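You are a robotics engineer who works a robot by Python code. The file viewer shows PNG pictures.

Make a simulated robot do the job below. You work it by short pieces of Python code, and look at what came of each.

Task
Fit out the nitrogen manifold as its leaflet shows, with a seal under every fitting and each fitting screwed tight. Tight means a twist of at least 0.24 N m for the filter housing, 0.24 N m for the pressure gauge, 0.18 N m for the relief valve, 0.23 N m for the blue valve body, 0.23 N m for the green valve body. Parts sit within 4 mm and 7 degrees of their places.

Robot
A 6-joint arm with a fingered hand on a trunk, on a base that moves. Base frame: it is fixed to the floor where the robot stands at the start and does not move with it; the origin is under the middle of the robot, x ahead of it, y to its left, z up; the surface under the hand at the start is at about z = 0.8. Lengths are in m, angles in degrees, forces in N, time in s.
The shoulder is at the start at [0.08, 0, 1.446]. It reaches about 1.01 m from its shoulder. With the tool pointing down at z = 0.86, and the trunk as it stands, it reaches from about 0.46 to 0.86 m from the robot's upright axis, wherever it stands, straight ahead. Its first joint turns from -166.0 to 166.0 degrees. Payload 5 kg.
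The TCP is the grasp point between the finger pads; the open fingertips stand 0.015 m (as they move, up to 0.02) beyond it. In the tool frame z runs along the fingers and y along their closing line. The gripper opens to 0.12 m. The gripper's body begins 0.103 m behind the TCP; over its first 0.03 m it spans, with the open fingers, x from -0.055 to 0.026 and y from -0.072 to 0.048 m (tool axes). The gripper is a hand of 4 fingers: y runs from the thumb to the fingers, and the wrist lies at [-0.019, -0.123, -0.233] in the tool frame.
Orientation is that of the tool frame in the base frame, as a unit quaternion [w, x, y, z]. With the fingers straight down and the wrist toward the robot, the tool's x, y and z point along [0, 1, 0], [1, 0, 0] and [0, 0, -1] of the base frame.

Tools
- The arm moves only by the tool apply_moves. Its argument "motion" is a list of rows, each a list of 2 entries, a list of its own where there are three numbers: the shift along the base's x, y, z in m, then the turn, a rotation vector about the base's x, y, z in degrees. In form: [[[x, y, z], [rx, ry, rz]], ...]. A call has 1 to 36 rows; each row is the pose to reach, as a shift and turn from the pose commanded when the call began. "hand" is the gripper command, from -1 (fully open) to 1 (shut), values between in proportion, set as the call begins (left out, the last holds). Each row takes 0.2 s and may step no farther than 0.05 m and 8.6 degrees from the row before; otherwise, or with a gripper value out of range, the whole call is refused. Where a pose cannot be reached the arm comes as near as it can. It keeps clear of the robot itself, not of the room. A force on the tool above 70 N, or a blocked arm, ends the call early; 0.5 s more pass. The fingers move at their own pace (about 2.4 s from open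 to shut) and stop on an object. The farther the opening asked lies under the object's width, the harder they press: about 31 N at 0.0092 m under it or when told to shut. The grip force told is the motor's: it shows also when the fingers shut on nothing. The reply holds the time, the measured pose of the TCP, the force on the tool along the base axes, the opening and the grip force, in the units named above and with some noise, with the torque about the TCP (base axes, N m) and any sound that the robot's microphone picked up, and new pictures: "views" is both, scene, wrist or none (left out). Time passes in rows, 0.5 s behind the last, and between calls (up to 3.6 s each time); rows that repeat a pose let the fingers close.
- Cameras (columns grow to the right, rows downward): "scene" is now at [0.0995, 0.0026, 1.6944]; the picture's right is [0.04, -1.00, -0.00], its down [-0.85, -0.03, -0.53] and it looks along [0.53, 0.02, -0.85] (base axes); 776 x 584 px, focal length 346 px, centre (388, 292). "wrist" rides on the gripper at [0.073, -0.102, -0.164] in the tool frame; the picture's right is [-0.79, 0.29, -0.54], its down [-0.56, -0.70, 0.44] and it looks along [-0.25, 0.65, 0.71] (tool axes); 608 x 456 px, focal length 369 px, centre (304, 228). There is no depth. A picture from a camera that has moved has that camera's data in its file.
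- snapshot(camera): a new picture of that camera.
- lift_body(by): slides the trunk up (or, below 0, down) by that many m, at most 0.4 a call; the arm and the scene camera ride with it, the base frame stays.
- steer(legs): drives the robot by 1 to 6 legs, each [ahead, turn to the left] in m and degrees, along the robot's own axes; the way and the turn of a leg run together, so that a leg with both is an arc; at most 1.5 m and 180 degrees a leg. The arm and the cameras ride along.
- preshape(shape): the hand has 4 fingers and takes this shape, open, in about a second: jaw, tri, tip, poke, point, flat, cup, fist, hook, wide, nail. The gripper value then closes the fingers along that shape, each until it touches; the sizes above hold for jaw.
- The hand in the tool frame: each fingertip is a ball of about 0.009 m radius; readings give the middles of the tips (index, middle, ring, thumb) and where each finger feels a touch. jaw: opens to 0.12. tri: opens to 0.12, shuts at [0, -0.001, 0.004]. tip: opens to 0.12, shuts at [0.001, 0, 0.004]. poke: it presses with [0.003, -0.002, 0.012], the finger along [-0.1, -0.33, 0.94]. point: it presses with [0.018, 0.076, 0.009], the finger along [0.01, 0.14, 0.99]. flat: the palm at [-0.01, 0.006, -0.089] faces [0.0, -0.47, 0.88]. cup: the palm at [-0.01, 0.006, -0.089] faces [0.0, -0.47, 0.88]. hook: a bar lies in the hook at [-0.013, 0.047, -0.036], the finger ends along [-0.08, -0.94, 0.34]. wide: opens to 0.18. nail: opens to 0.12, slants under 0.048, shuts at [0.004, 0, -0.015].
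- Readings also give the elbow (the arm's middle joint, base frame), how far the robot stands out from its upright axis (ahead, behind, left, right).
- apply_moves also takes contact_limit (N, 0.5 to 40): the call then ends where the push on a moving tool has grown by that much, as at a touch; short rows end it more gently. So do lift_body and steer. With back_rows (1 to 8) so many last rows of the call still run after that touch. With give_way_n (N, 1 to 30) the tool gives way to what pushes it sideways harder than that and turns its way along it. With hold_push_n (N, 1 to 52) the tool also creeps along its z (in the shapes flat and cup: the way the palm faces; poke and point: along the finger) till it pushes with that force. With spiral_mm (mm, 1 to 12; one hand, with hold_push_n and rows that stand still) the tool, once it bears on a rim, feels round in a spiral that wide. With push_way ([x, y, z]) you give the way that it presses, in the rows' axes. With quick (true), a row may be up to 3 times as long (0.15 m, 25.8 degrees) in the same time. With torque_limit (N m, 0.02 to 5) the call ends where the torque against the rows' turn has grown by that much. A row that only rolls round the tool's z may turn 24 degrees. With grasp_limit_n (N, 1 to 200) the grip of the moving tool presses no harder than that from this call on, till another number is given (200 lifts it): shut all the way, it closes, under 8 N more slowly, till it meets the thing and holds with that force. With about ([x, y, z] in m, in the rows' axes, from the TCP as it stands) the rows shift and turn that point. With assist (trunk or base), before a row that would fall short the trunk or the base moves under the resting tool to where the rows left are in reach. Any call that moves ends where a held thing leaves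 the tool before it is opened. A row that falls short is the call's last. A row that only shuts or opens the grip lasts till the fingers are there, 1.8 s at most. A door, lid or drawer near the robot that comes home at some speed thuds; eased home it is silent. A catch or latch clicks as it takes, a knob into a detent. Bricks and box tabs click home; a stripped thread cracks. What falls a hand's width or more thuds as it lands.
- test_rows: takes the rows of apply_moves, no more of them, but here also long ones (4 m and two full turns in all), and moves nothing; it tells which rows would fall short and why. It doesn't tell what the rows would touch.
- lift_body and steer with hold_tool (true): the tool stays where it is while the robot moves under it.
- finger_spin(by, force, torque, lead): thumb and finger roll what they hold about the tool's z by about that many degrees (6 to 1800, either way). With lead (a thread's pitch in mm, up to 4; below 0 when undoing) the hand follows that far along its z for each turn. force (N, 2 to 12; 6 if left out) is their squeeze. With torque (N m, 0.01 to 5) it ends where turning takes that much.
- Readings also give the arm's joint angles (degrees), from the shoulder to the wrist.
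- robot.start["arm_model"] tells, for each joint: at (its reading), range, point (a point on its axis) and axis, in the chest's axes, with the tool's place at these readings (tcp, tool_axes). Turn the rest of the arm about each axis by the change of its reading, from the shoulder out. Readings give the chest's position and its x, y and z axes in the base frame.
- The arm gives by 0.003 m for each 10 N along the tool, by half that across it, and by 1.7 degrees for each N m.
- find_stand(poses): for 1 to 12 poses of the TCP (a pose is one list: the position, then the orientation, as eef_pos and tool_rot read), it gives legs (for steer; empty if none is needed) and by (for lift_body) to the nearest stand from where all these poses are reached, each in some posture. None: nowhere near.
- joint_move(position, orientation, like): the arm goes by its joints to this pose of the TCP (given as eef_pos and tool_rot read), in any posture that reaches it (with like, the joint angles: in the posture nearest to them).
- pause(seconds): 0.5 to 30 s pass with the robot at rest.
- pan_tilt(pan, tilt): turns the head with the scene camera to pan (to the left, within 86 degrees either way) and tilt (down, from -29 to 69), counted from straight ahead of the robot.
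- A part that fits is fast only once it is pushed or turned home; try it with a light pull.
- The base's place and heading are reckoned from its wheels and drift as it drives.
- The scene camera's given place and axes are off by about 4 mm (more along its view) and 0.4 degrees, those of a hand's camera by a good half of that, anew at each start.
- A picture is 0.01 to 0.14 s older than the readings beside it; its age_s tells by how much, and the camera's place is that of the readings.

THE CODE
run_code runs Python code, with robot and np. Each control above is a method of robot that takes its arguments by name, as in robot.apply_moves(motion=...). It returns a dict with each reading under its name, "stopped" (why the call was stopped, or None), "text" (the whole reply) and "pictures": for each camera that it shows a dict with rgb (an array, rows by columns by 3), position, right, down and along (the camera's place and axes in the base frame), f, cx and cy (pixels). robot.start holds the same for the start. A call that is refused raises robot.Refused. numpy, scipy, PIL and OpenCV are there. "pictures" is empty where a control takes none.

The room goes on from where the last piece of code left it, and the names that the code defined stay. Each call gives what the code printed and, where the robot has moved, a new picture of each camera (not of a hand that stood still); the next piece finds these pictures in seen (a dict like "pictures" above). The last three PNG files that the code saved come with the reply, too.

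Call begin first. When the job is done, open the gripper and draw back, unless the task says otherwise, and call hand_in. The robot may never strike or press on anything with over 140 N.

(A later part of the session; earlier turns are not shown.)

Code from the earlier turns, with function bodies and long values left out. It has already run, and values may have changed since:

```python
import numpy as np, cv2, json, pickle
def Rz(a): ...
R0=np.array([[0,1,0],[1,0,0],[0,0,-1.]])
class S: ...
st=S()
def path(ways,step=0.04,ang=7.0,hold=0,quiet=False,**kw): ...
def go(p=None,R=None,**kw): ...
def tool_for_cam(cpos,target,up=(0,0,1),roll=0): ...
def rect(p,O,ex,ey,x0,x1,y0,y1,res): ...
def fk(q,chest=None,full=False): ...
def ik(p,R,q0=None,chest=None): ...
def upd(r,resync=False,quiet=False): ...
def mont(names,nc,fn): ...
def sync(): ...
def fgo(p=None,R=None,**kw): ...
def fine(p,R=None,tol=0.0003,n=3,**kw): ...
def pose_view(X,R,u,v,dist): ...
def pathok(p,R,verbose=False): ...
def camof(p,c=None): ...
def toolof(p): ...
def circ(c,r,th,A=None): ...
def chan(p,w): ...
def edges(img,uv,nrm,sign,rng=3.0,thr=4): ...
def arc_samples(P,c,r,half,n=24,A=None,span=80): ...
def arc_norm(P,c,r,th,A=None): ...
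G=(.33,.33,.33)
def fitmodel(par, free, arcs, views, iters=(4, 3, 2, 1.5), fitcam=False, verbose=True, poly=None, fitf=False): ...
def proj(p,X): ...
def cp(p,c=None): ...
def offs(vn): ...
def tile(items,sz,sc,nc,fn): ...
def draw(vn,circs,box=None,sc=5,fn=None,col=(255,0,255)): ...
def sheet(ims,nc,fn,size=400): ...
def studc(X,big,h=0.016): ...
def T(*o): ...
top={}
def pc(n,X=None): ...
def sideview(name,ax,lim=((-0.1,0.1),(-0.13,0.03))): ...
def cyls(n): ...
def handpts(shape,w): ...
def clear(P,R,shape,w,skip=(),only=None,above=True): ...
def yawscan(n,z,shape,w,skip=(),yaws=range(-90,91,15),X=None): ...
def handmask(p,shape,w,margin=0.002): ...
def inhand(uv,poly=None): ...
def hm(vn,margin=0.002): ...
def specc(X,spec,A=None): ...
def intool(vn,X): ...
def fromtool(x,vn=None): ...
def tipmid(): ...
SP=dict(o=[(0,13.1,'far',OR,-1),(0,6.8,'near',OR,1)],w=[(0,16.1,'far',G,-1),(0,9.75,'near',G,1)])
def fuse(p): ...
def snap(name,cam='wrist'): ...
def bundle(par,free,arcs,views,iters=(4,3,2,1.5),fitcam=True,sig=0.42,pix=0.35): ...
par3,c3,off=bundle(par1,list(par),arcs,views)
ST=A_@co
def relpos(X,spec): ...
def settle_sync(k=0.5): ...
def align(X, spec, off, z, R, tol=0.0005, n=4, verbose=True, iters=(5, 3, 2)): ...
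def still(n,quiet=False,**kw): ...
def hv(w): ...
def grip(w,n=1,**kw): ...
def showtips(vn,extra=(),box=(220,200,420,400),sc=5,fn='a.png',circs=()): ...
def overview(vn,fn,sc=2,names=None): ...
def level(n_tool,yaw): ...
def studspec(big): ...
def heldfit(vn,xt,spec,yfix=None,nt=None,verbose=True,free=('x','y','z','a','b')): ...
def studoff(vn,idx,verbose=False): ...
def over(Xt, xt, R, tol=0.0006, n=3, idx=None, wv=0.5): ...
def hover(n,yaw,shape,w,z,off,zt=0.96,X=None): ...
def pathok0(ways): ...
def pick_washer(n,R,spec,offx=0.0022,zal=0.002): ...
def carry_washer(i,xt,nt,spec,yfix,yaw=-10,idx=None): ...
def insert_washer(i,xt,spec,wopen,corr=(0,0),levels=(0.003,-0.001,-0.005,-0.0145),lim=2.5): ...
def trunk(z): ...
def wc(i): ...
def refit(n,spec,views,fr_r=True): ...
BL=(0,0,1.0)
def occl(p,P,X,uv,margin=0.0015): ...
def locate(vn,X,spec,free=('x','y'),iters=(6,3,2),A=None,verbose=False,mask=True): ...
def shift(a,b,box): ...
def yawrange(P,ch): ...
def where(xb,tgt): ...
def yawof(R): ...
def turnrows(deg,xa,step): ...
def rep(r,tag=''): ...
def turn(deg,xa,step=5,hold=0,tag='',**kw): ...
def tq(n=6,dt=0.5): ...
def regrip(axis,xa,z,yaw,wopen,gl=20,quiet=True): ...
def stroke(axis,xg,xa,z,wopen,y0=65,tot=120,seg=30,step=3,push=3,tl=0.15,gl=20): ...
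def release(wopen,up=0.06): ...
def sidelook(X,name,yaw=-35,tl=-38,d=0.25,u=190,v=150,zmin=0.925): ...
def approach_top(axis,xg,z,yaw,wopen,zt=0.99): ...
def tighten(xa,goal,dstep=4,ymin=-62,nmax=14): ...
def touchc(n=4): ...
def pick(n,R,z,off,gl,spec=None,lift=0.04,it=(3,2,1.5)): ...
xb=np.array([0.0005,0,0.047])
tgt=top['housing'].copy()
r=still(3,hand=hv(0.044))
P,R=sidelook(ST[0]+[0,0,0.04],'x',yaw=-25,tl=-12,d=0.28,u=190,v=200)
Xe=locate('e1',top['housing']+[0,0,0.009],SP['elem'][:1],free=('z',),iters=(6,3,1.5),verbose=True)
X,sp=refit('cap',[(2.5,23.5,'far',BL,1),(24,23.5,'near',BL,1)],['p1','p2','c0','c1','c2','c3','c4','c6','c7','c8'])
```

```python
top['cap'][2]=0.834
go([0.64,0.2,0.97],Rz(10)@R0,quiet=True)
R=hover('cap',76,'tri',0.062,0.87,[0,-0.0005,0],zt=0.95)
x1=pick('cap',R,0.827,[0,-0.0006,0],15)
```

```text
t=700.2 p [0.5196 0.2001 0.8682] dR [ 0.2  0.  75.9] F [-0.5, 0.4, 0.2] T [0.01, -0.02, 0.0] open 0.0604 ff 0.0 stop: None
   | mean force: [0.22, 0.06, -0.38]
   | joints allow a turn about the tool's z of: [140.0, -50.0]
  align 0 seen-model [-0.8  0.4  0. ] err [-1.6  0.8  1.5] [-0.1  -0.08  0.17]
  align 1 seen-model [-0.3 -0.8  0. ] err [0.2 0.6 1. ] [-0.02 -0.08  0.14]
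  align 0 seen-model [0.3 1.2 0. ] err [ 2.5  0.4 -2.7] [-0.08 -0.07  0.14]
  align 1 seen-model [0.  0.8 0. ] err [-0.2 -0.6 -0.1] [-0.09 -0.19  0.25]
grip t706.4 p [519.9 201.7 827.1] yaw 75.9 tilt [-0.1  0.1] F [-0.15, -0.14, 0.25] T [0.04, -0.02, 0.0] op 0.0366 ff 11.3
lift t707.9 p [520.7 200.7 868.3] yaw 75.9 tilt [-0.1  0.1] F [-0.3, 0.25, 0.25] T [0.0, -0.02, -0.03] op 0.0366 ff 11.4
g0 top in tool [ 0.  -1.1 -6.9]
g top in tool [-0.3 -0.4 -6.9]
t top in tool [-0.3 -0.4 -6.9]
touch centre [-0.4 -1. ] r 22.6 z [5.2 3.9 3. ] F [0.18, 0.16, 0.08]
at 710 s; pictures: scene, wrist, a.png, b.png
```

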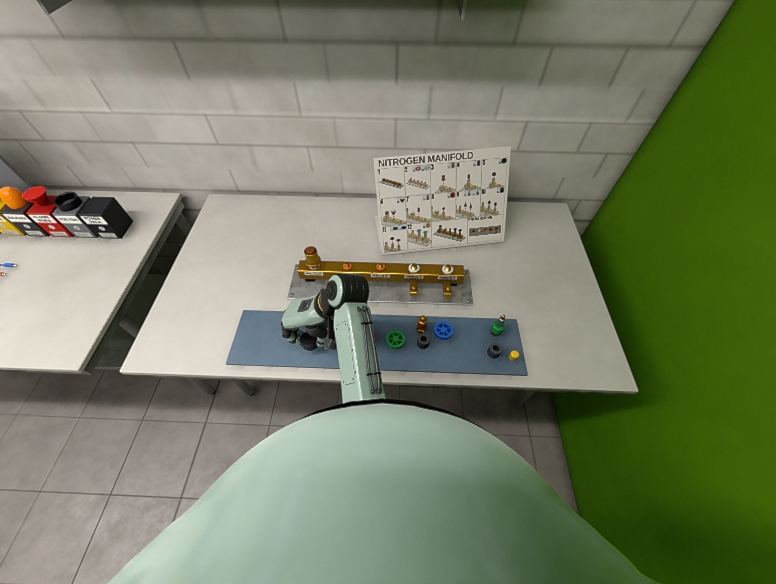

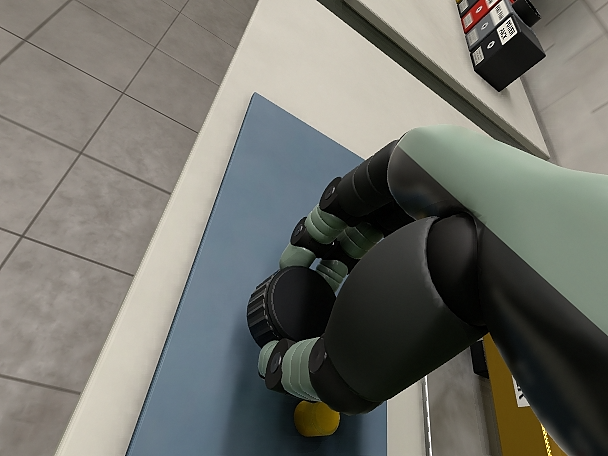

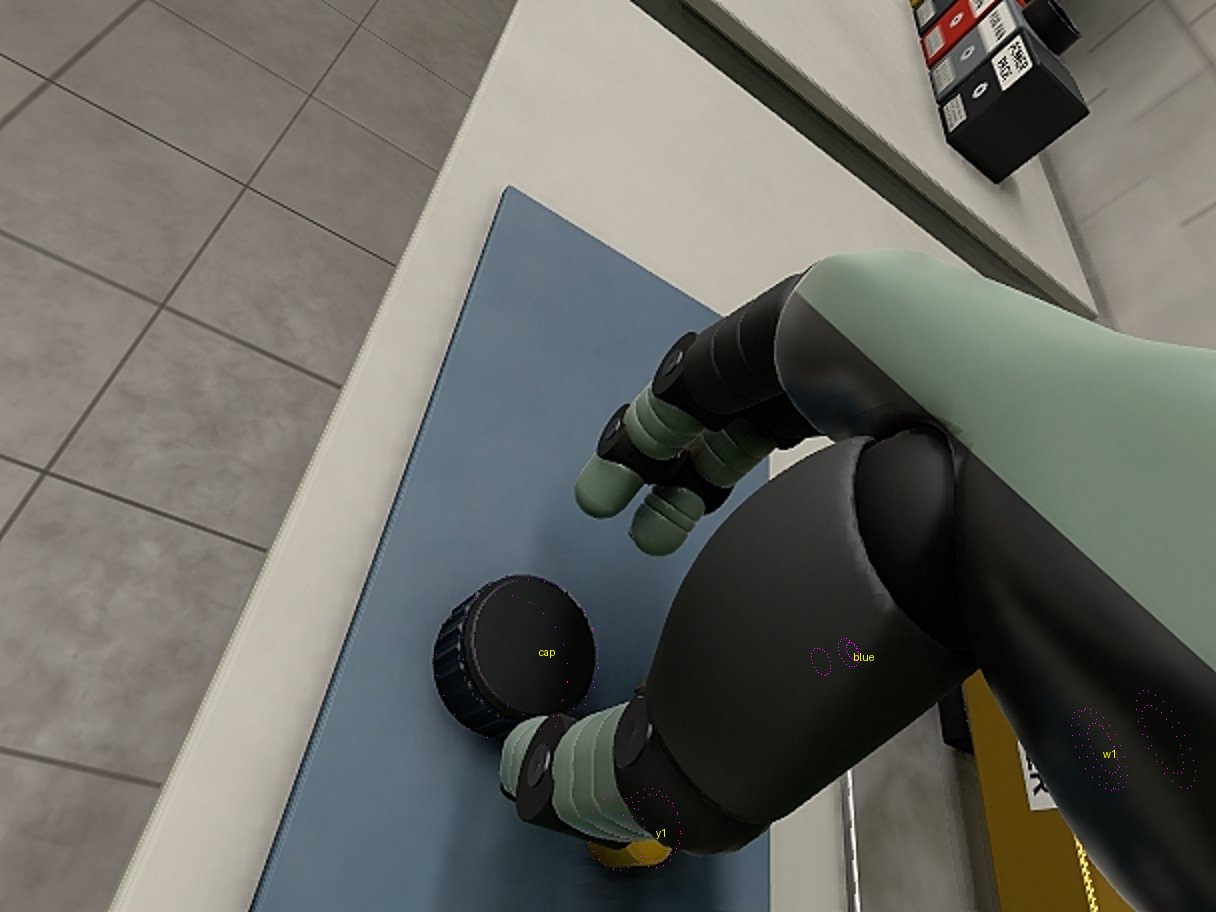

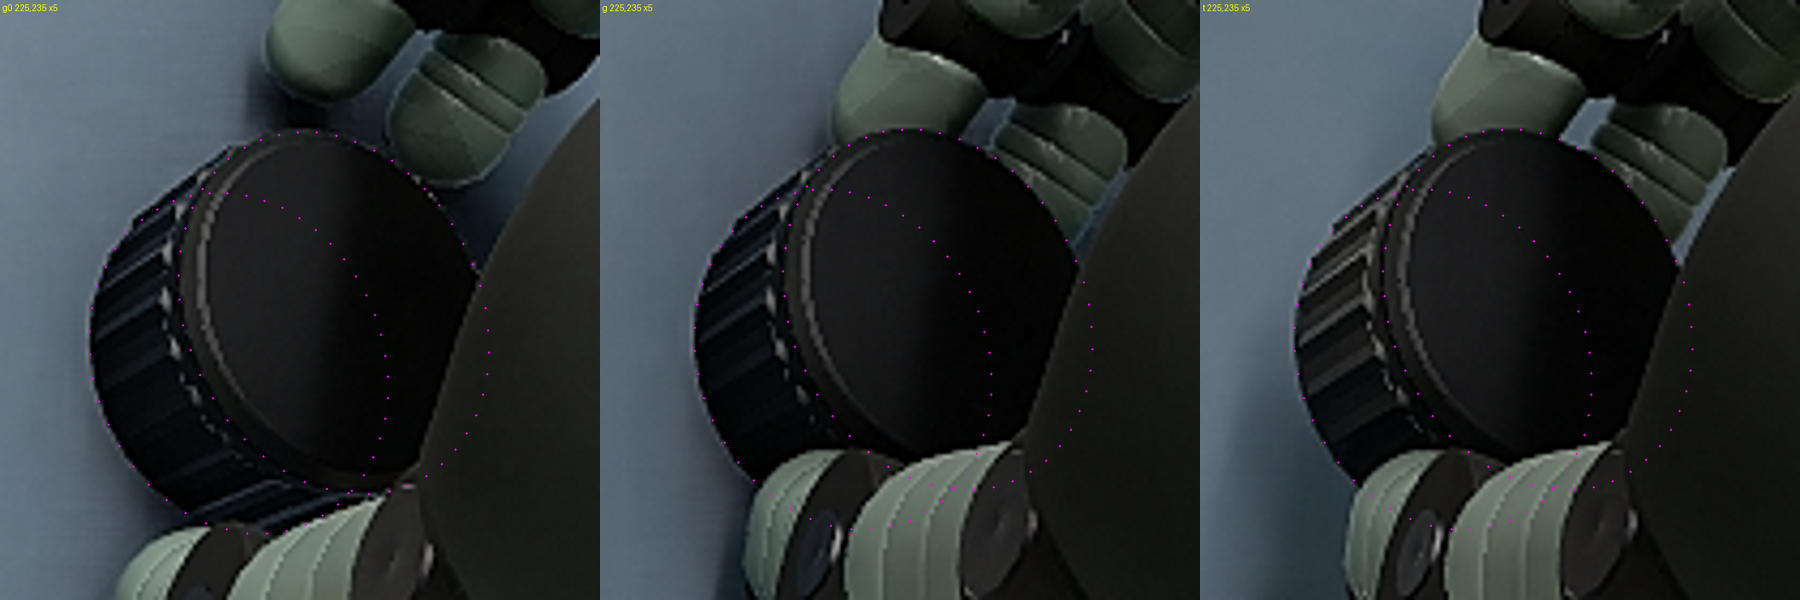

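```python
def carry(xb,tgt,yaw,ztr,h=0.02,via=None):
    R=Rz(yaw)@R0; P=tgt+[0,0,h]-R@xb
    z1=min(ztr,0.955)
    ways=[([st.p[0],st.p[1],z1],st.R),([(st.p[0]+0.70)/2+0.03,st.p[1]*.6+P[1]*.4,ztr],Rz((yaw+yawof(st.R))/2)@R0),([P[0],P[1],ztr],R)]
    assert pathok0(ways+[(P,R)]); r=path(ways,step=0.025,ang=6,quiet=True); assert not r['stopped']; go(P,R,step=0.01,hold=2,quiet=True); return R
xb=np.array([-0.0003,-0.0006,0.0194]); tgt=top['housing'].copy()
R=carry(xb,tgt,45,0.985,h=0.025)
over(tgt+[0,0,0.012],xb,R,n=3)
draw('t',specc(tgt,[(0.7,18.3),(44.8,23)])+specc(fromtool(xb,'t'),[(0,23)]),box=(190,245,360,415),sc=5,fn='a.png')
r=go(st.p+[0,0,-0.036],step=0.0015,contact_limit=4); where(xb,tgt); r=upd(robot.pause(seconds=1.5))
```

```text
over 0 vis [0. 0. 0.] err [  3.2   1.8 -12.5] [-0.13 -0.13  0.01]
  over 1 vis [0. 0. 0.] err [-1.5 -1.6  0.5] [-0.04 -0.16 -0.  ]
  over 2 vis [0. 0. 0.] err [-0.8  1.9 -0.5] [-0.1  -0.11 -0.04]
  over 3 vis [0. 0. 0.] err [ 0.4 -0.5  0.2] [-0.04 -0.18  0.03]
t=721.0 p [0.7707 0.2184 0.9358] dR [ 0.2  0.2 45.1] F [-0.3, -3.2, 1.8] T [0.0, -0.03, 0.02] open 0.0345 ff 14.6 stop: stopped in row 20: the force on the tool changed by as much as was asked; the commanded pose now lies on the row's line, as far along as the tool got
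   | touch: [[0.0081, 0.0189, 0.005], [-0.0078, 0.0192, 0.0037], -, [0.0001, -0.0237, 0.0041]]
   | joints allow a turn about the tool's z of: [110.0, -30.0]
   | heard: snap
   | stopped in row 20: the force on the tool changed by as much as was asked; the commanded pose now lies on the row's line, as far along as the tool got
bottom-stud top mm [ -0.5   0.9 -12. ] yaw 45.0
t=722.5 p [0.7707 0.2185 0.9358] dR [ 0.2  0.2 45.1] F [-0.5, -2.7, 2.6] T [-0.03, 0.06, 0.03] open 0.0345 ff 15.0 stop: None
   | mean force: [-1.02, -2.24, 2.17]
   | touch: [[0.0084, 0.0195, 0.005], [-0.0081, 0.0193, 0.0044], -, [-0.0003, -0.0239, 0.0042]]
at 722 s; pictures: scene, wrist, a.png
```

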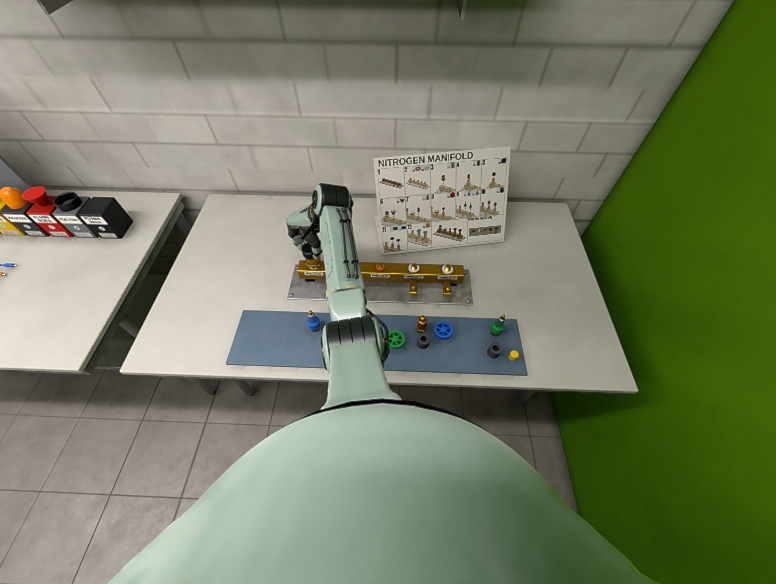

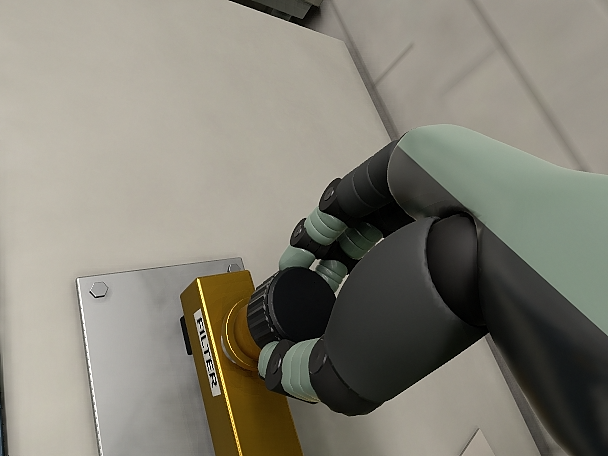

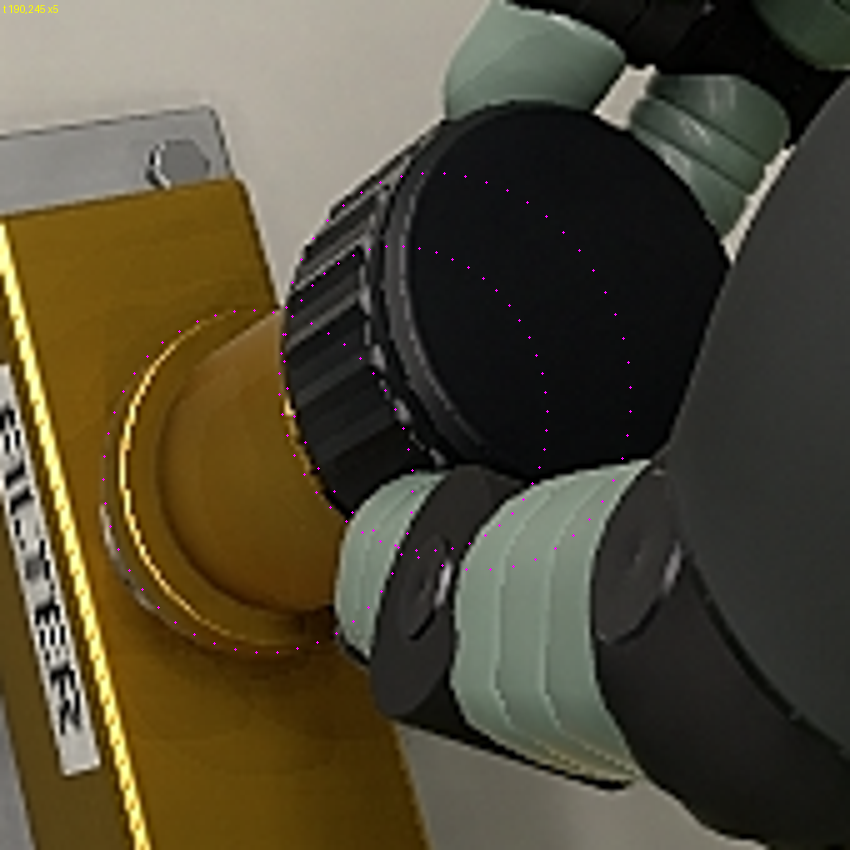

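```python
def pulltest(fmax=2.5,n=6,dz=0.0007):
    out=[]
    for k in range(n):
        r=robot.apply_moves(motion=[[[0,0,dz],[0,0,0]]]*4); upd(r,resync=True,quiet=True); rep(r,'pull'); out.append(r['mean force'][2])
        if r['mean force'][2]<-fmax: return True
    return False
r=still(10,hold_push_n=8,quiet=True); rep(r,'press'); where(xb,tgt)
r=still(6,hold_push_n=1,quiet=True); rep(r,'ease')
print('fast:',pulltest(2.0))
r=still(8,hold_push_n=6,quiet=True); rep(r,'press'); where(xb,tgt)
```

```text
press t724.6 p [771.6 218.9 934.9] yaw 45.1 tilt [0.  0.1] F [-1.0, -2.65, 6.77] T [0.0, 0.04, 0.06] op 0.036 ff 15.1
bottom-stud top mm [  0.7   0.9 -12.9] yaw 45.1
ease t726.1 p [771.4 218.9 935.3] yaw 45.1 tilt [-0.1  0. ] F [0.02, -2.48, 1.83] T [-0.01, -0.06, 0.07] op 0.0357 ff 15.2
pull t727.0 p [771.5 218.9 935.4] yaw 45.2 tilt [-0.3  0.1] F [-0.12, -2.58, 0.94] T [0.0, -0.02, 0.04] op 0.0357 ff 14.5
pull t727.9 p [772.  217.7 935.5] yaw 45.2 tilt [-0.3  0.1] F [0.21, -2.48, -1.27] T [0.01, -0.03, 0.06] op 0.0357 ff 15.0
pull t728.8 p [772.  217.5 935.6] yaw 45.2 tilt [-0.3  0.1] F [0.2, -1.41, -1.65] T [0.03, -0.05, 0.05] op 0.0357 ff 15.0
pull t729.7 p [771.9 217.6 935.6] yaw 45.2 tilt [-0.3  0.2] F [0.84, -2.31, -2.51] T [-0.02, -0.03, 0.04] op 0.0357 ff 14.7
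fast: True
press t731.5 p [771.9 217.6 935. ] yaw 45.1 tilt [0.  0.1] F [0.44, -2.41, 4.74] T [-0.01, 0.0, 0.03] op 0.036 ff 15.0
bottom-stud top mm [  0.7   0.3 -12.8] yaw 45.0
at 732 s; pictures: scene, wrist
```

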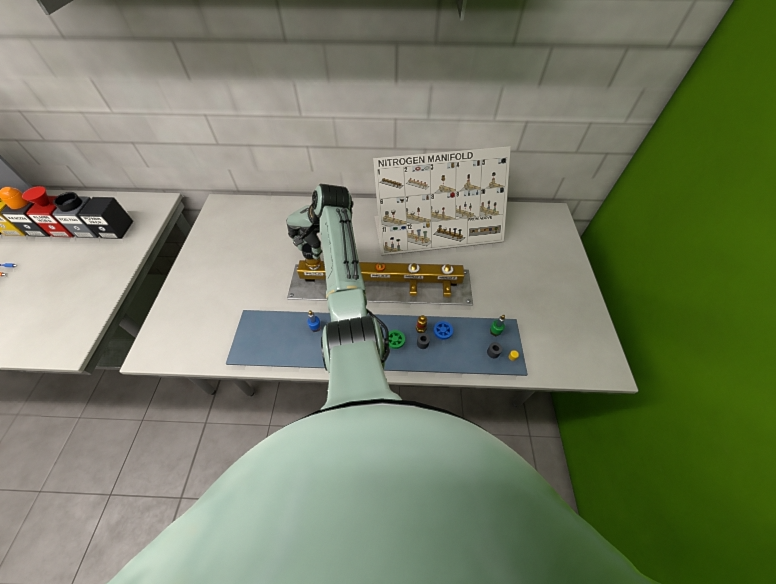

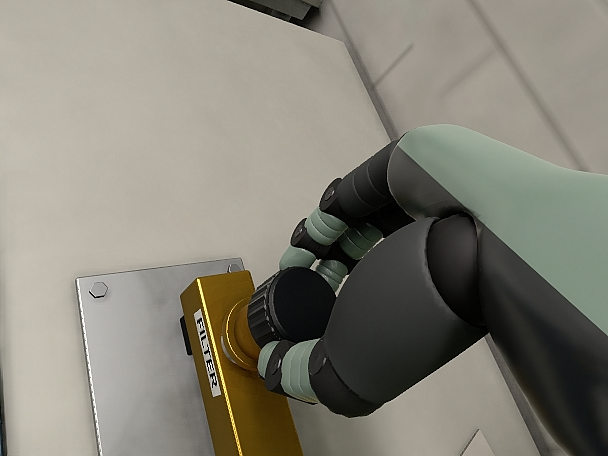

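```python
r=still(4,hold_push_n=1,quiet=True)
release(0.062,up=0.055)
top['cap']=np.array([ST[0][0],ST[0][1],0.9425])
go([0.68,0.15,0.99],Rz(10)@R0,quiet=True)
top['gauge']=np.array([par3['dx'],par3['dy'],par3['dz']])
X,sp=refit('gauge',[(0,23,'all',G,-1),(20,25,'near',BL,1)],['p2','p3','c0','c1','c2','c5','c6','c7','c8']); print(X,sp)
SP['gauge']=sp; top['gauge']=X
yawscan('gauge',0.850,'tri',0.066,yaws=range(-60,91,10))
print([ (y,np.round(clear([ST[1][0],ST[1][1],0.908],Rz(y)@R0,'tri',0.066,only=['housing','cap'],above=False)[0]*1000)) for y in range(-90,91,15)])
```

```text
n 660 med 0.091 {'x': '577.3(0.25)', 'y': '98.4(0.15)', 'z': '855.9(0.42)', 'r0': '23.0(0.04)', 'r1': '25.8(0.07)', 'd1': '19.0(0.17)'}
[ 0.7648 -0.6418  1.5005] [-0.0981 -0.2405 -0.1095] [2.5  2.5  2.5  0.25 0.25 0.25]
off rms [0.3752 0.4206 0.2049]
[0.5773 0.0984 0.8559] [(0.0, np.float64(23.05), 'all', (0.33, 0.33, 0.33), -1), (np.float64(19.0), np.float64(25.81), 'near', (0, 0, 1.0), 1)]
gauge -60:12(y1)  -50:17(y1)  -40:23(y1)  -30:29(y1)  -20:36(y1)  -10:43(y1)  0:38(red)  10:31(red)  20:25(red)  30:20(red)  40:15(red)  50:13(red)  60:12(red)  70:9(y1)  80:7(y1)  90:7(y1)
[(-90, np.float64(13.0)), (-75, np.float64(16.0)), (-60, np.float64(25.0)), (-45, np.float64(37.0)), (-30, np.float64(51.0)), (-15, np.float64(64.0)), (0, np.float64(66.0)), (15, np.float64(55.0)), (30, np.float64(41.0)), (45, np.float64(28.0)), (60, np.float64(17.0)), (75, np.float64(12.0)), (90, np.float64(3.0))]
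at 738 s; pictures: scene, wrist
```

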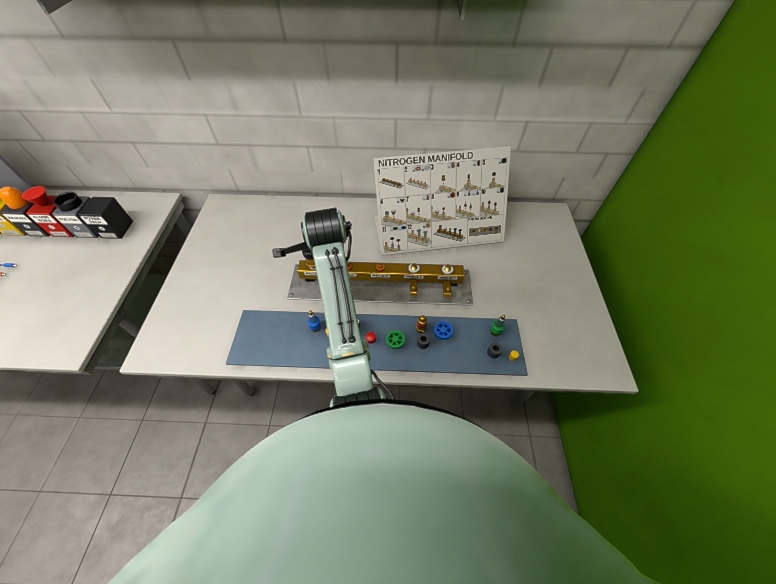

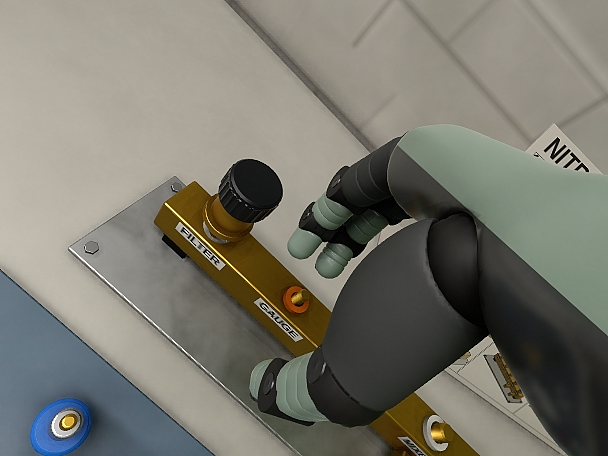

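```python
R=hover('gauge',0,'tri',0.068,0.885,[0,-0.0005,0],zt=0.955)
x1=pick('gauge',R,0.850,[0,-0.0008,0],20)
```

```text
t=741.1 p [0.5779 0.0967 0.8844] dR [0.  0.  0.2] F [0.4, 0.4, 0.3] T [-0.02, 0.0, -0.03] open 0.0672 ff 0.1 stop: None
   | mean force: [0.1, -0.04, -0.31]
   | joints allow a turn about the tool's z of: [80.0, -110.0]
  align 0 seen-model [0.4 0.3 0. ] err [ 0.7  1.5 -0.1] [-0.15 -0.06 -0.02]
  align 1 seen-model [0.  0.2 0. ] err [-0.7 -0.4  0.7] [-0.16 -0.18 -0.13]
  align 0 seen-model [ 0.5 -1.2  0. ] err [-0.8 -0.2  1.7] [-0.14 -0.09 -0.03]
  align 1 seen-model [ 0.5 -0.7  0. ] err [ 0.3 -0.3 -0.1] [-0.12 -0.07 -0.05]
grip t746.9 p [578.8  97.7 849.3] yaw 0.2 tilt [0. 0.] F [-0.18, 0.1, 0.0] T [-0.02, -0.01, 0.01] op 0.0428 ff 20.4
lift t748.4 p [578.5  99.3 893.1] yaw 0.2 tilt [0. 0.] F [-0.2, -0.06, -1.22] T [-0.01, 0.03, 0.04] op 0.0428 ff 20.2
g0 top in tool [-0.3 -0.5 -5.9]
g top in tool [-0.3  0.2 -5.9]
t top in tool [-0.1  0.1 -5.9]
touch centre [-1.  -0.6] r 25.5 z [5.  4.2 3.2] F [-0.29, 0.11, -1.4]
at 750 s; pictures: scene, wrist, a.png, b.png
```

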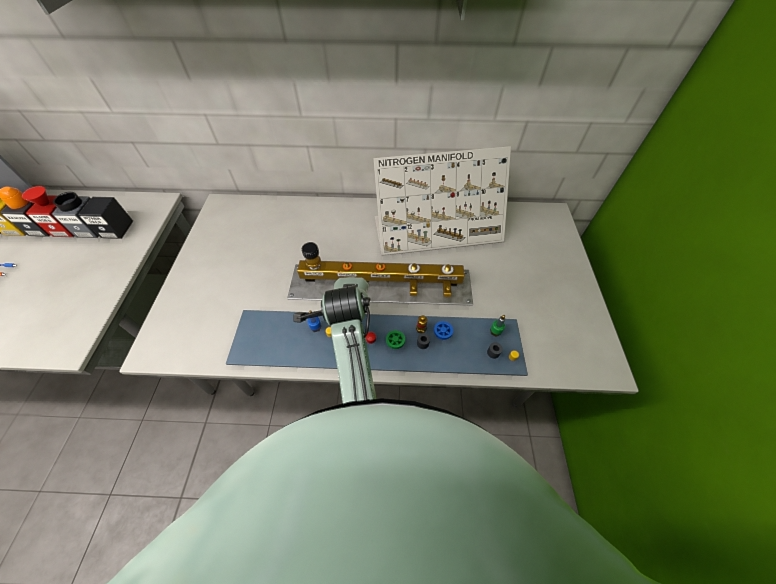

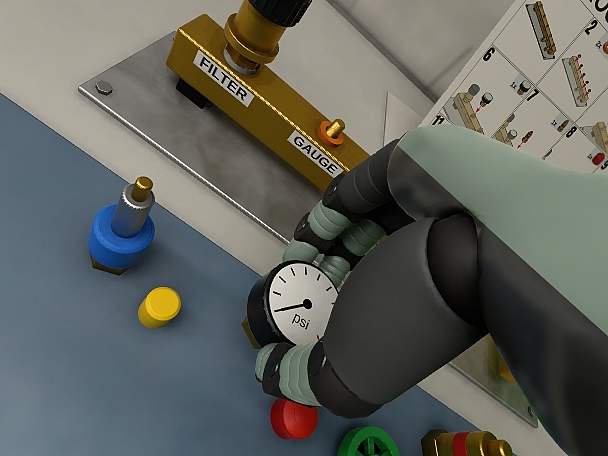

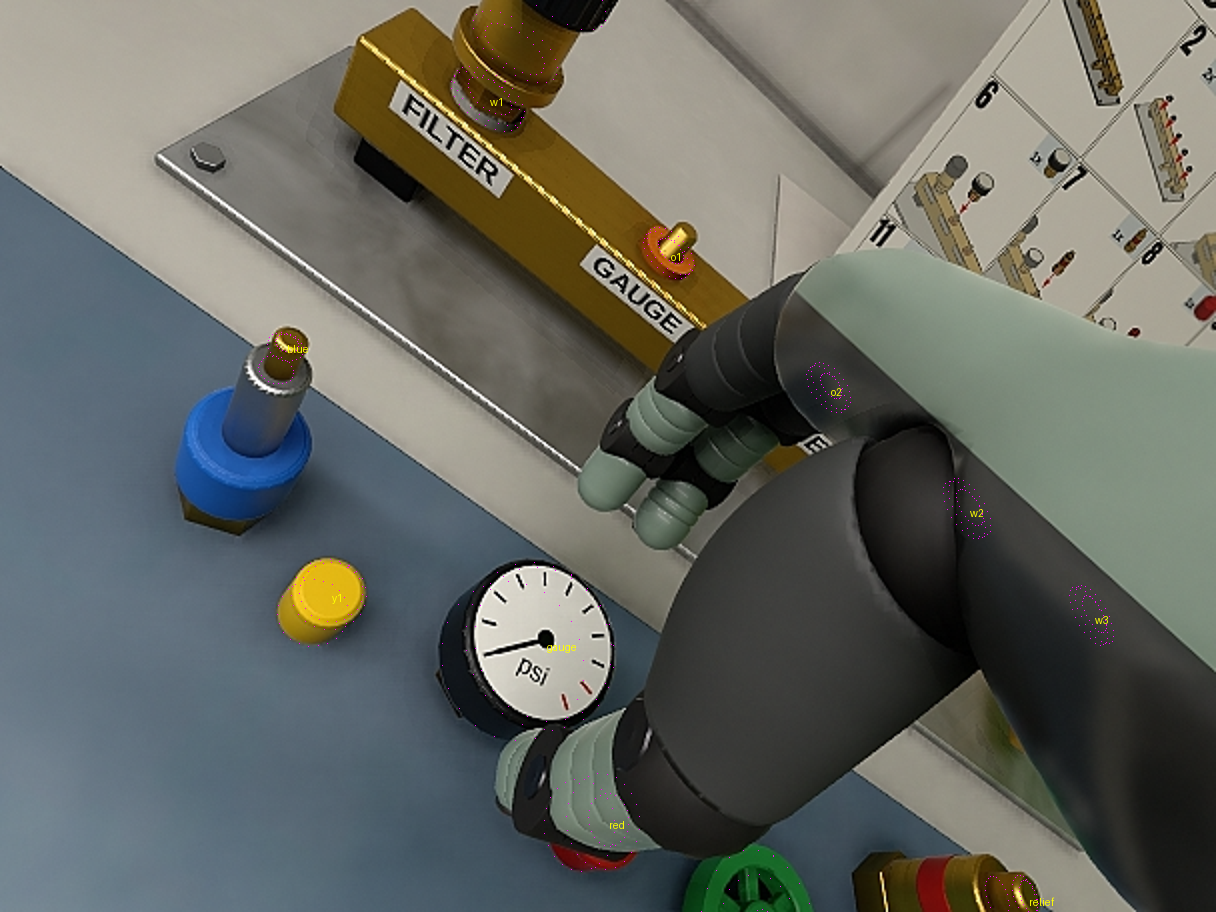

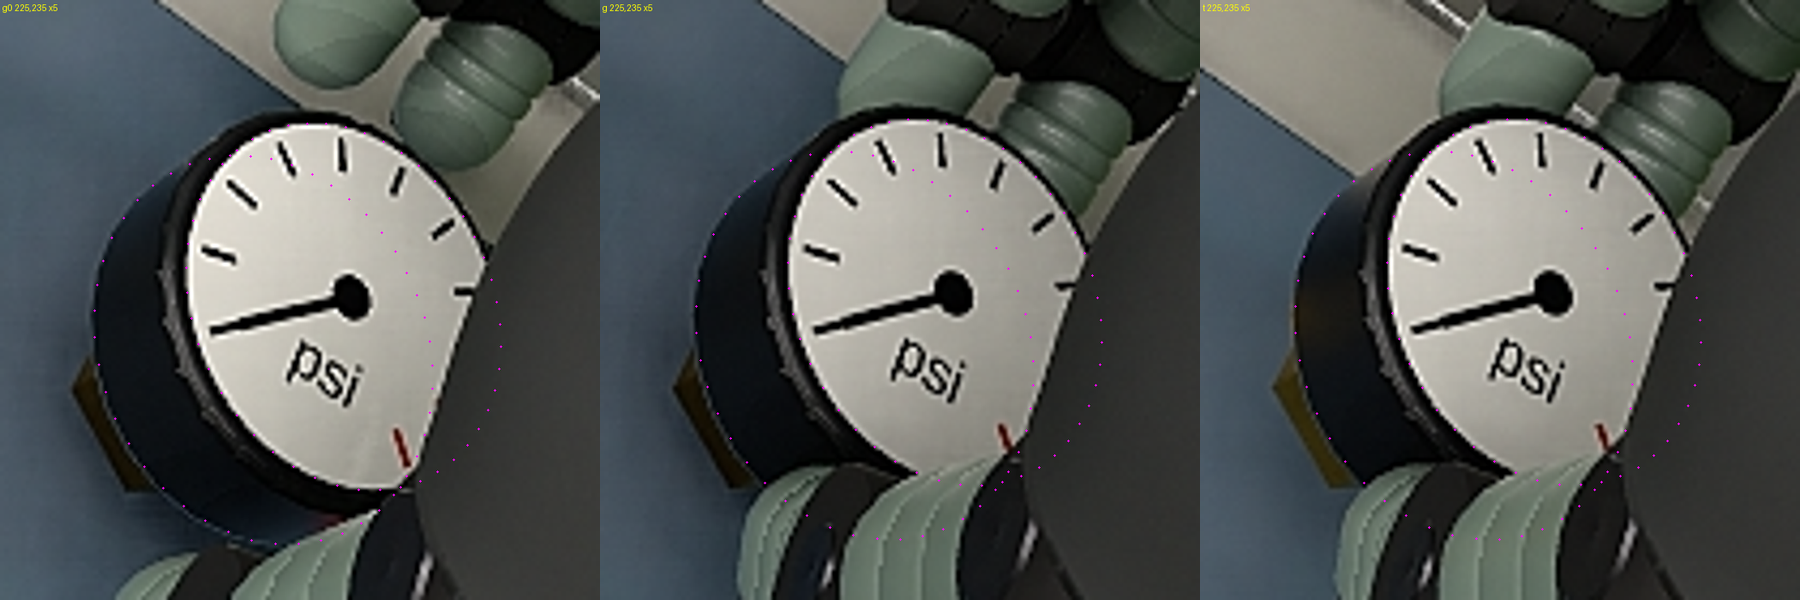

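```python
xb=np.array([-0.0003,-0.0001,0.0424]); tgt=ST[1]
R=carry(xb,tgt,50,0.965,h=0.03)
trunk(1.36)
over(tgt+[0,0,0.028],xb,R,n=1)
draw('t',wc(1)+specc(fromtool(x1,'t'),SP['gauge']),box=(180,235,370,405),sc=5,fn='a.png')
go(st.p+[0,0,-0.023],step=0.005,hold=2,quiet=True)
over(tgt+[0,0,0.004],xb,R,n=3)
r=go(st.p+[0,0,-0.018],step=0.001,contact_limit=4)
where(xb,tgt); r=upd(robot.pause(seconds=1.5))
```

```text
over 0 vis [0. 0. 0.] err [-2.5  0.3 -1.5] [0.27 0.07 0.17]
  over 1 vis [0. 0. 0.] err [0.8 1.4 0.4] [0.38 0.13 0.26]
  over 0 vis [0. 0. 0.] err [ 0.2  0.7 -0.5] [0.27 0.09 0.1 ]
  over 1 vis [0. 0. 0.] err [ 0.3  0.7 -0.5] [0.28 0.09 0.1 ]
  over 2 vis [0. 0. 0.] err [0.5 0.1 0.1] [0.23 0.16 0.17]
t=764.1 p [0.7652 0.1175 0.9124] dR [-0.3 -0.4 50. ] F [3.1, -0.8, -1.1] T [0.05, -0.04, 0.01] open 0.0404 ff 19.9 stop: stopped in row 17: the force on the tool changed by as much as was asked; the commanded pose now lies on the row's line, as far along as the tool got
   | touch: [[0.0094, 0.0232, 0.0053], [-0.0084, 0.0234, 0.0047], -, [-0.0003, -0.0261, 0.0029]]
   | joints allow a turn about the tool's z of: [140.0, -40.0]
   | stopped in row 17: the force on the tool changed by as much as was asked; the commanded pose now lies on the row's line, as far along as the tool got
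bottom-stud top mm [-0.6  0.5 -8.7] yaw 49.9
t=765.6 p [0.7653 0.1176 0.9124] dR [ 0.  -0.2 49.9] F [3.3, -1.5, -1.3] T [0.06, -0.04, 0.02] open 0.0404 ff 20.4 stop: None
   | mean force: [2.93, -2.01, -0.35]
   | touch: [[0.0093, 0.0218, 0.0054], [-0.0085, 0.0237, 0.0048], -, [-0.0004, -0.0265, 0.0037]]
at 766 s; pictures: scene, wrist, a.png
```

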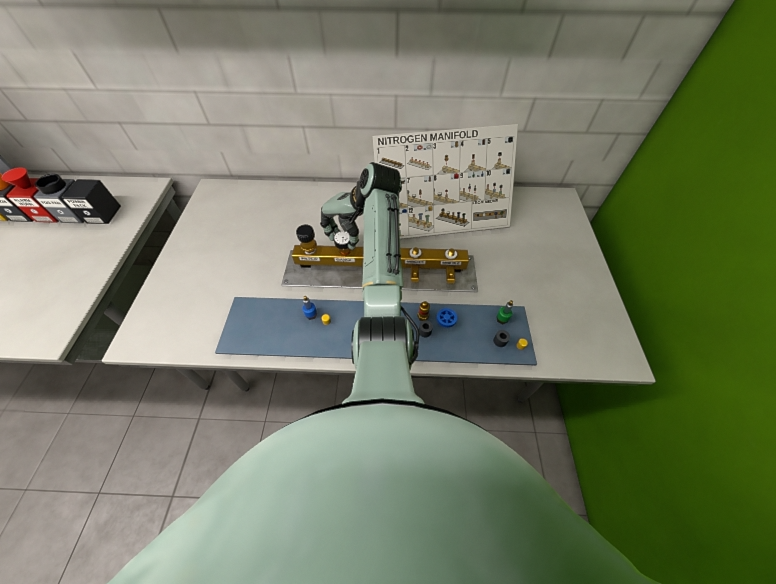

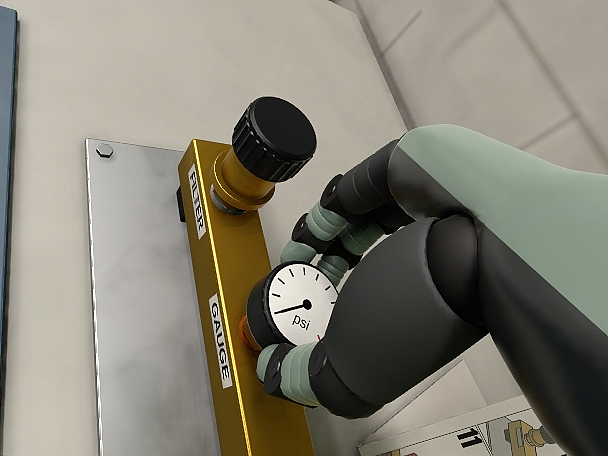

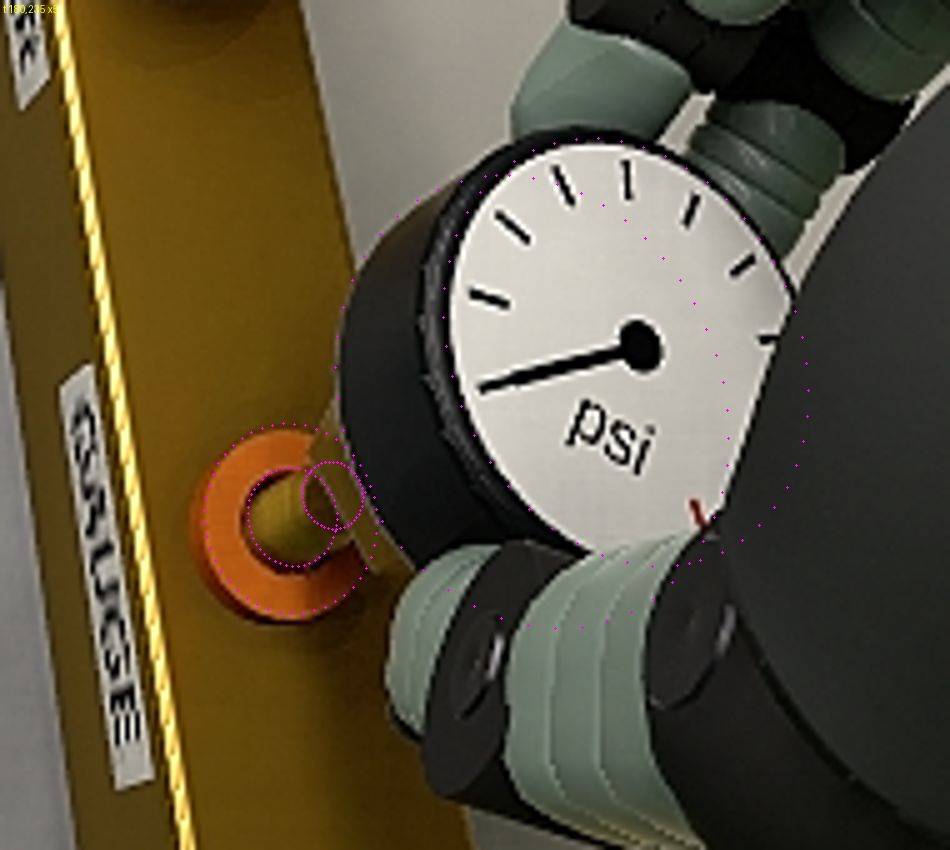

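```python
def relieve(k=0.00022):
    r=upd(robot.pause(seconds=1.0),quiet=True); F=np.array(r['mean force']); d=np.array([F[0],F[1],0])*k
    if np.linalg.norm(F[:2])>1.5:
        r=robot.apply_moves(motion=[[d.tolist(),[0,0,0]]]*3); upd(r,resync=True,quiet=True); rep(r,'relieve')
relieve()
xa=np.array([0.0002,-0.0002,0])
r=still(6,hold_push_n=4,quiet=True); rep(r)
for k in range(4):
    r=turn(-30,xa,step=4,hold_push_n=4,torque_limit=0.15,tag='turn')
    if r['stopped']: break
print('caught',pulltest(1.4+2.2,n=6,dz=0.001))
r=still(6,hold_push_n=2,quiet=True); rep(r)
```

```text
relieve t767.2 p [766.8 116.5 912.7] yaw 50.0 tilt [-0.1  0. ] F [1.67, -0.84, -0.46] T [0.02, 0.0, 0.04] op 0.0407 ff 19.9
 t768.6 p [766.4 116.6 912.5] yaw 50.0 tilt [0.  0.1] F [2.41, -0.15, 1.95] T [0.08, -0.05, -0.02] op 0.0406 ff 20.0
turn t770.7 p [766.4 116.4 912.4] yaw 19.8 tilt [0.1 0.1] F [3.5, 0.7, 2.4] T [0.04, -0.05, -0.01] op 0.0408 ff 20.2
turn t772.7 p [765.4 117.4 912.9] yaw -10.1 tilt [0.2 0.3] F [2.6, -0.5, 1.7] T [-0.01, -0.03, 0.03] op 0.0406 ff 19.8
turn t774.7 p [765.1 117.2 912.6] yaw -39.9 tilt [ 0.3 -0. ] F [2.9, -0.9, 3.1] T [0.0, -0.05, 0.03] op 0.0412 ff 20.2
turn t776.7 p [765.  117.2 912.4] yaw -70.1 tilt [ 0.  -0.2] F [0.4, -2.5, 0.7] T [-0.01, 0.01, 0.05] op 0.0422 ff 19.7
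pull t777.5 p [765.1 117.1 912.4] yaw -70.0 tilt [ 0.  -0.2] F [1.1, -1.05, 0.68] T [0.04, 0.04, -0.03] op 0.0424 ff 19.9
pull t778.4 p [764.9 117.2 912.5] yaw -70.0 tilt [ 0.  -0.2] F [2.47, -2.35, -1.68] T [-0.01, -0.01, 0.01] op 0.0424 ff 19.8
pull t779.3 p [765.  117.4 912.7] yaw -70.1 tilt [-0.1 -0.2] F [1.31, -2.45, -2.71] T [-0.01, -0.02, -0.01] op 0.042 ff 19.9
pull t780.2 p [765.2 117.3 912.9] yaw -70.1 tilt [-0.1 -0.2] F [0.37, -0.9, -5.6] T [-0.04, 0.03, -0.05] op 0.0421 ff 19.9
caught True
 t781.6 p [765.5 117.1 912.5] yaw -70.0 tilt [ 0.1 -0.1] F [-1.44, -0.44, 1.19] T [-0.01, 0.03, -0.03] op 0.0414 ff 20.3
at 782 s; pictures: scene, wrist
```

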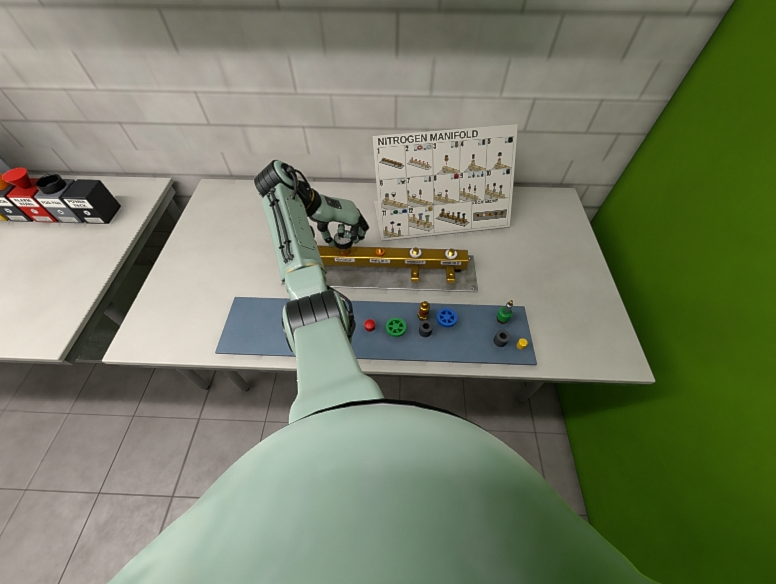

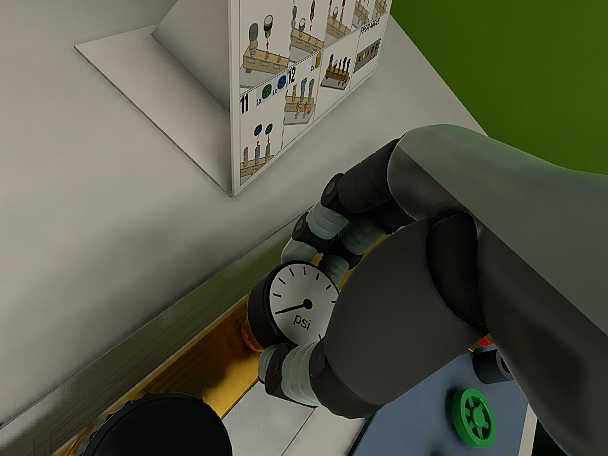

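```python
def stroke(axis,xg,xa,z,wopen,y0=65,tot=120,seg=30,step=4,push=3,tl=0.13,gl=20):
    import io,contextlib
    buf=io.StringIO(); out=[]
    with contextlib.redirect_stdout(buf):
        regrip(axis,xg,z,y0,wopen,gl); done=0; hit=False
        while done<tot:
            r=turn(-min(seg,tot-done),xa,step=step,hold_push_n=push,torque_limit=tl,tag='turn'); done+=seg; out.append(r['wrist_torque'][2])
            if r['stopped'] or r['wrist_torque'][2]>0.09 or 'heard' in r['text']:
                T_=tq(4)
                if T_[2]>0.085 or 'heard' in r['text'] or (r['stopped'] and 'torque' not in r['stopped']): hit=True; break
    L=buf.getvalue().strip().split('\n')
    print('\n'.join(L if hit else L[-1:]),out); return hit
for k in range(10):
    hit=stroke(ST[1],xb,xa,0.9122-0.0004*k,0.066,y0=50)
    if hit: break
print(k,hit)
```

```text
turn t798.5 p [765.4 115.6 910.6] yaw -70.2 tilt [-0.   0.1] F [-1.8, 0.9, 3.4] T [0.02, 0.01, 0.07] op 0.043 ff 19.8 [0.01, 0.06, 0.04, 0.07]
turn t816.0 p [765.1 115.7 910. ] yaw -69.9 tilt [-0.1 -0. ] F [-2.2, 1.0, 1.7] T [0.02, 0.01, 0.03] op 0.0422 ff 19.5 [0.06, 0.04, 0.02, 0.03]
turn t833.4 p [765.7 116.6 909.4] yaw -70.2 tilt [ 0.4 -0.1] F [0.9, 4.6, 2.0] T [-0.01, 0.0, 0.02] op 0.0427 ff 20.2 [0.04, 0.06, 0.08, 0.02]
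turn t849.9 p [765.4 116.5 907.8] yaw -70.0 tilt [0.2 0.2] F [-1.1, 3.9, 4.2] T [0.04, 0.02, 0.05] op 0.0432 ff 20.6 [0.01, 0.05, 0.03, 0.05]
turn t867.4 p [767.  116.6 909.7] yaw -70.0 tilt [ 0.2 -0.5] F [-0.6, -3.1, 3.3] T [-0.03, -0.01, 0.01] op 0.0414 ff 20.4 [0.08, 0.02, 0.03, 0.01]
turn t885.2 p [766.8 116.7 909.8] yaw -70.4 tilt [0.1 0.2] F [1.0, 0.7, 2.5] T [-0.02, 0.01, 0.05] op 0.0407 ff 20.5 [0.05, 0.03, 0.03, 0.05]
turn t902.7 p [766.7 117.1 908.8] yaw -69.9 tilt [0. 0.] F [1.6, -0.3, 3.7] T [-0.05, -0.04, -0.01] op 0.0421 ff 20.6 [0.05, 0.05, 0.07, -0.01]
grip t910.8 p [765.7 118.2 907.2] yaw 50.1 tilt [ 0.1 -0. ] F [0.47, 0.44, 0.13] T [0.0, 0.03, -0.01] op 0.0433 ff 19.7
    [[0.0105, 0.0236, 0.0049], [-0.0103, 0.0242, 0.0038], None, [0.0, -0.025, 0.0032]]
turn t912.8 p [765.9 118.3 906.7] yaw 20.1 tilt [0. 0.] F [1.2, -0.2, 3.7] T [-0.02, 0.04, 0.03] op 0.0431 ff 19.4
turn t914.8 p [765.4 117.3 907.8] yaw -9.8 tilt [ 0.1 -0.2] F [3.4, 0.5, 2.3] T [0.03, -0.02, 0.01] op 0.0428 ff 20.0
turn t916.8 p [765.3 117.1 907.9] yaw -39.8 tilt [ 0.3 -0.1] F [1.2, -0.8, 3.8] T [0.02, 0.06, 0.15] op 0.042 ff 20.3
  mean T [-0.003  0.048  0.108] Tz [0.11 0.11 0.14 0.07] F [1.6 0.2 3.2] [0.03, 0.01, 0.15]
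7 True
at 919 s; pictures: scene, wrist
```

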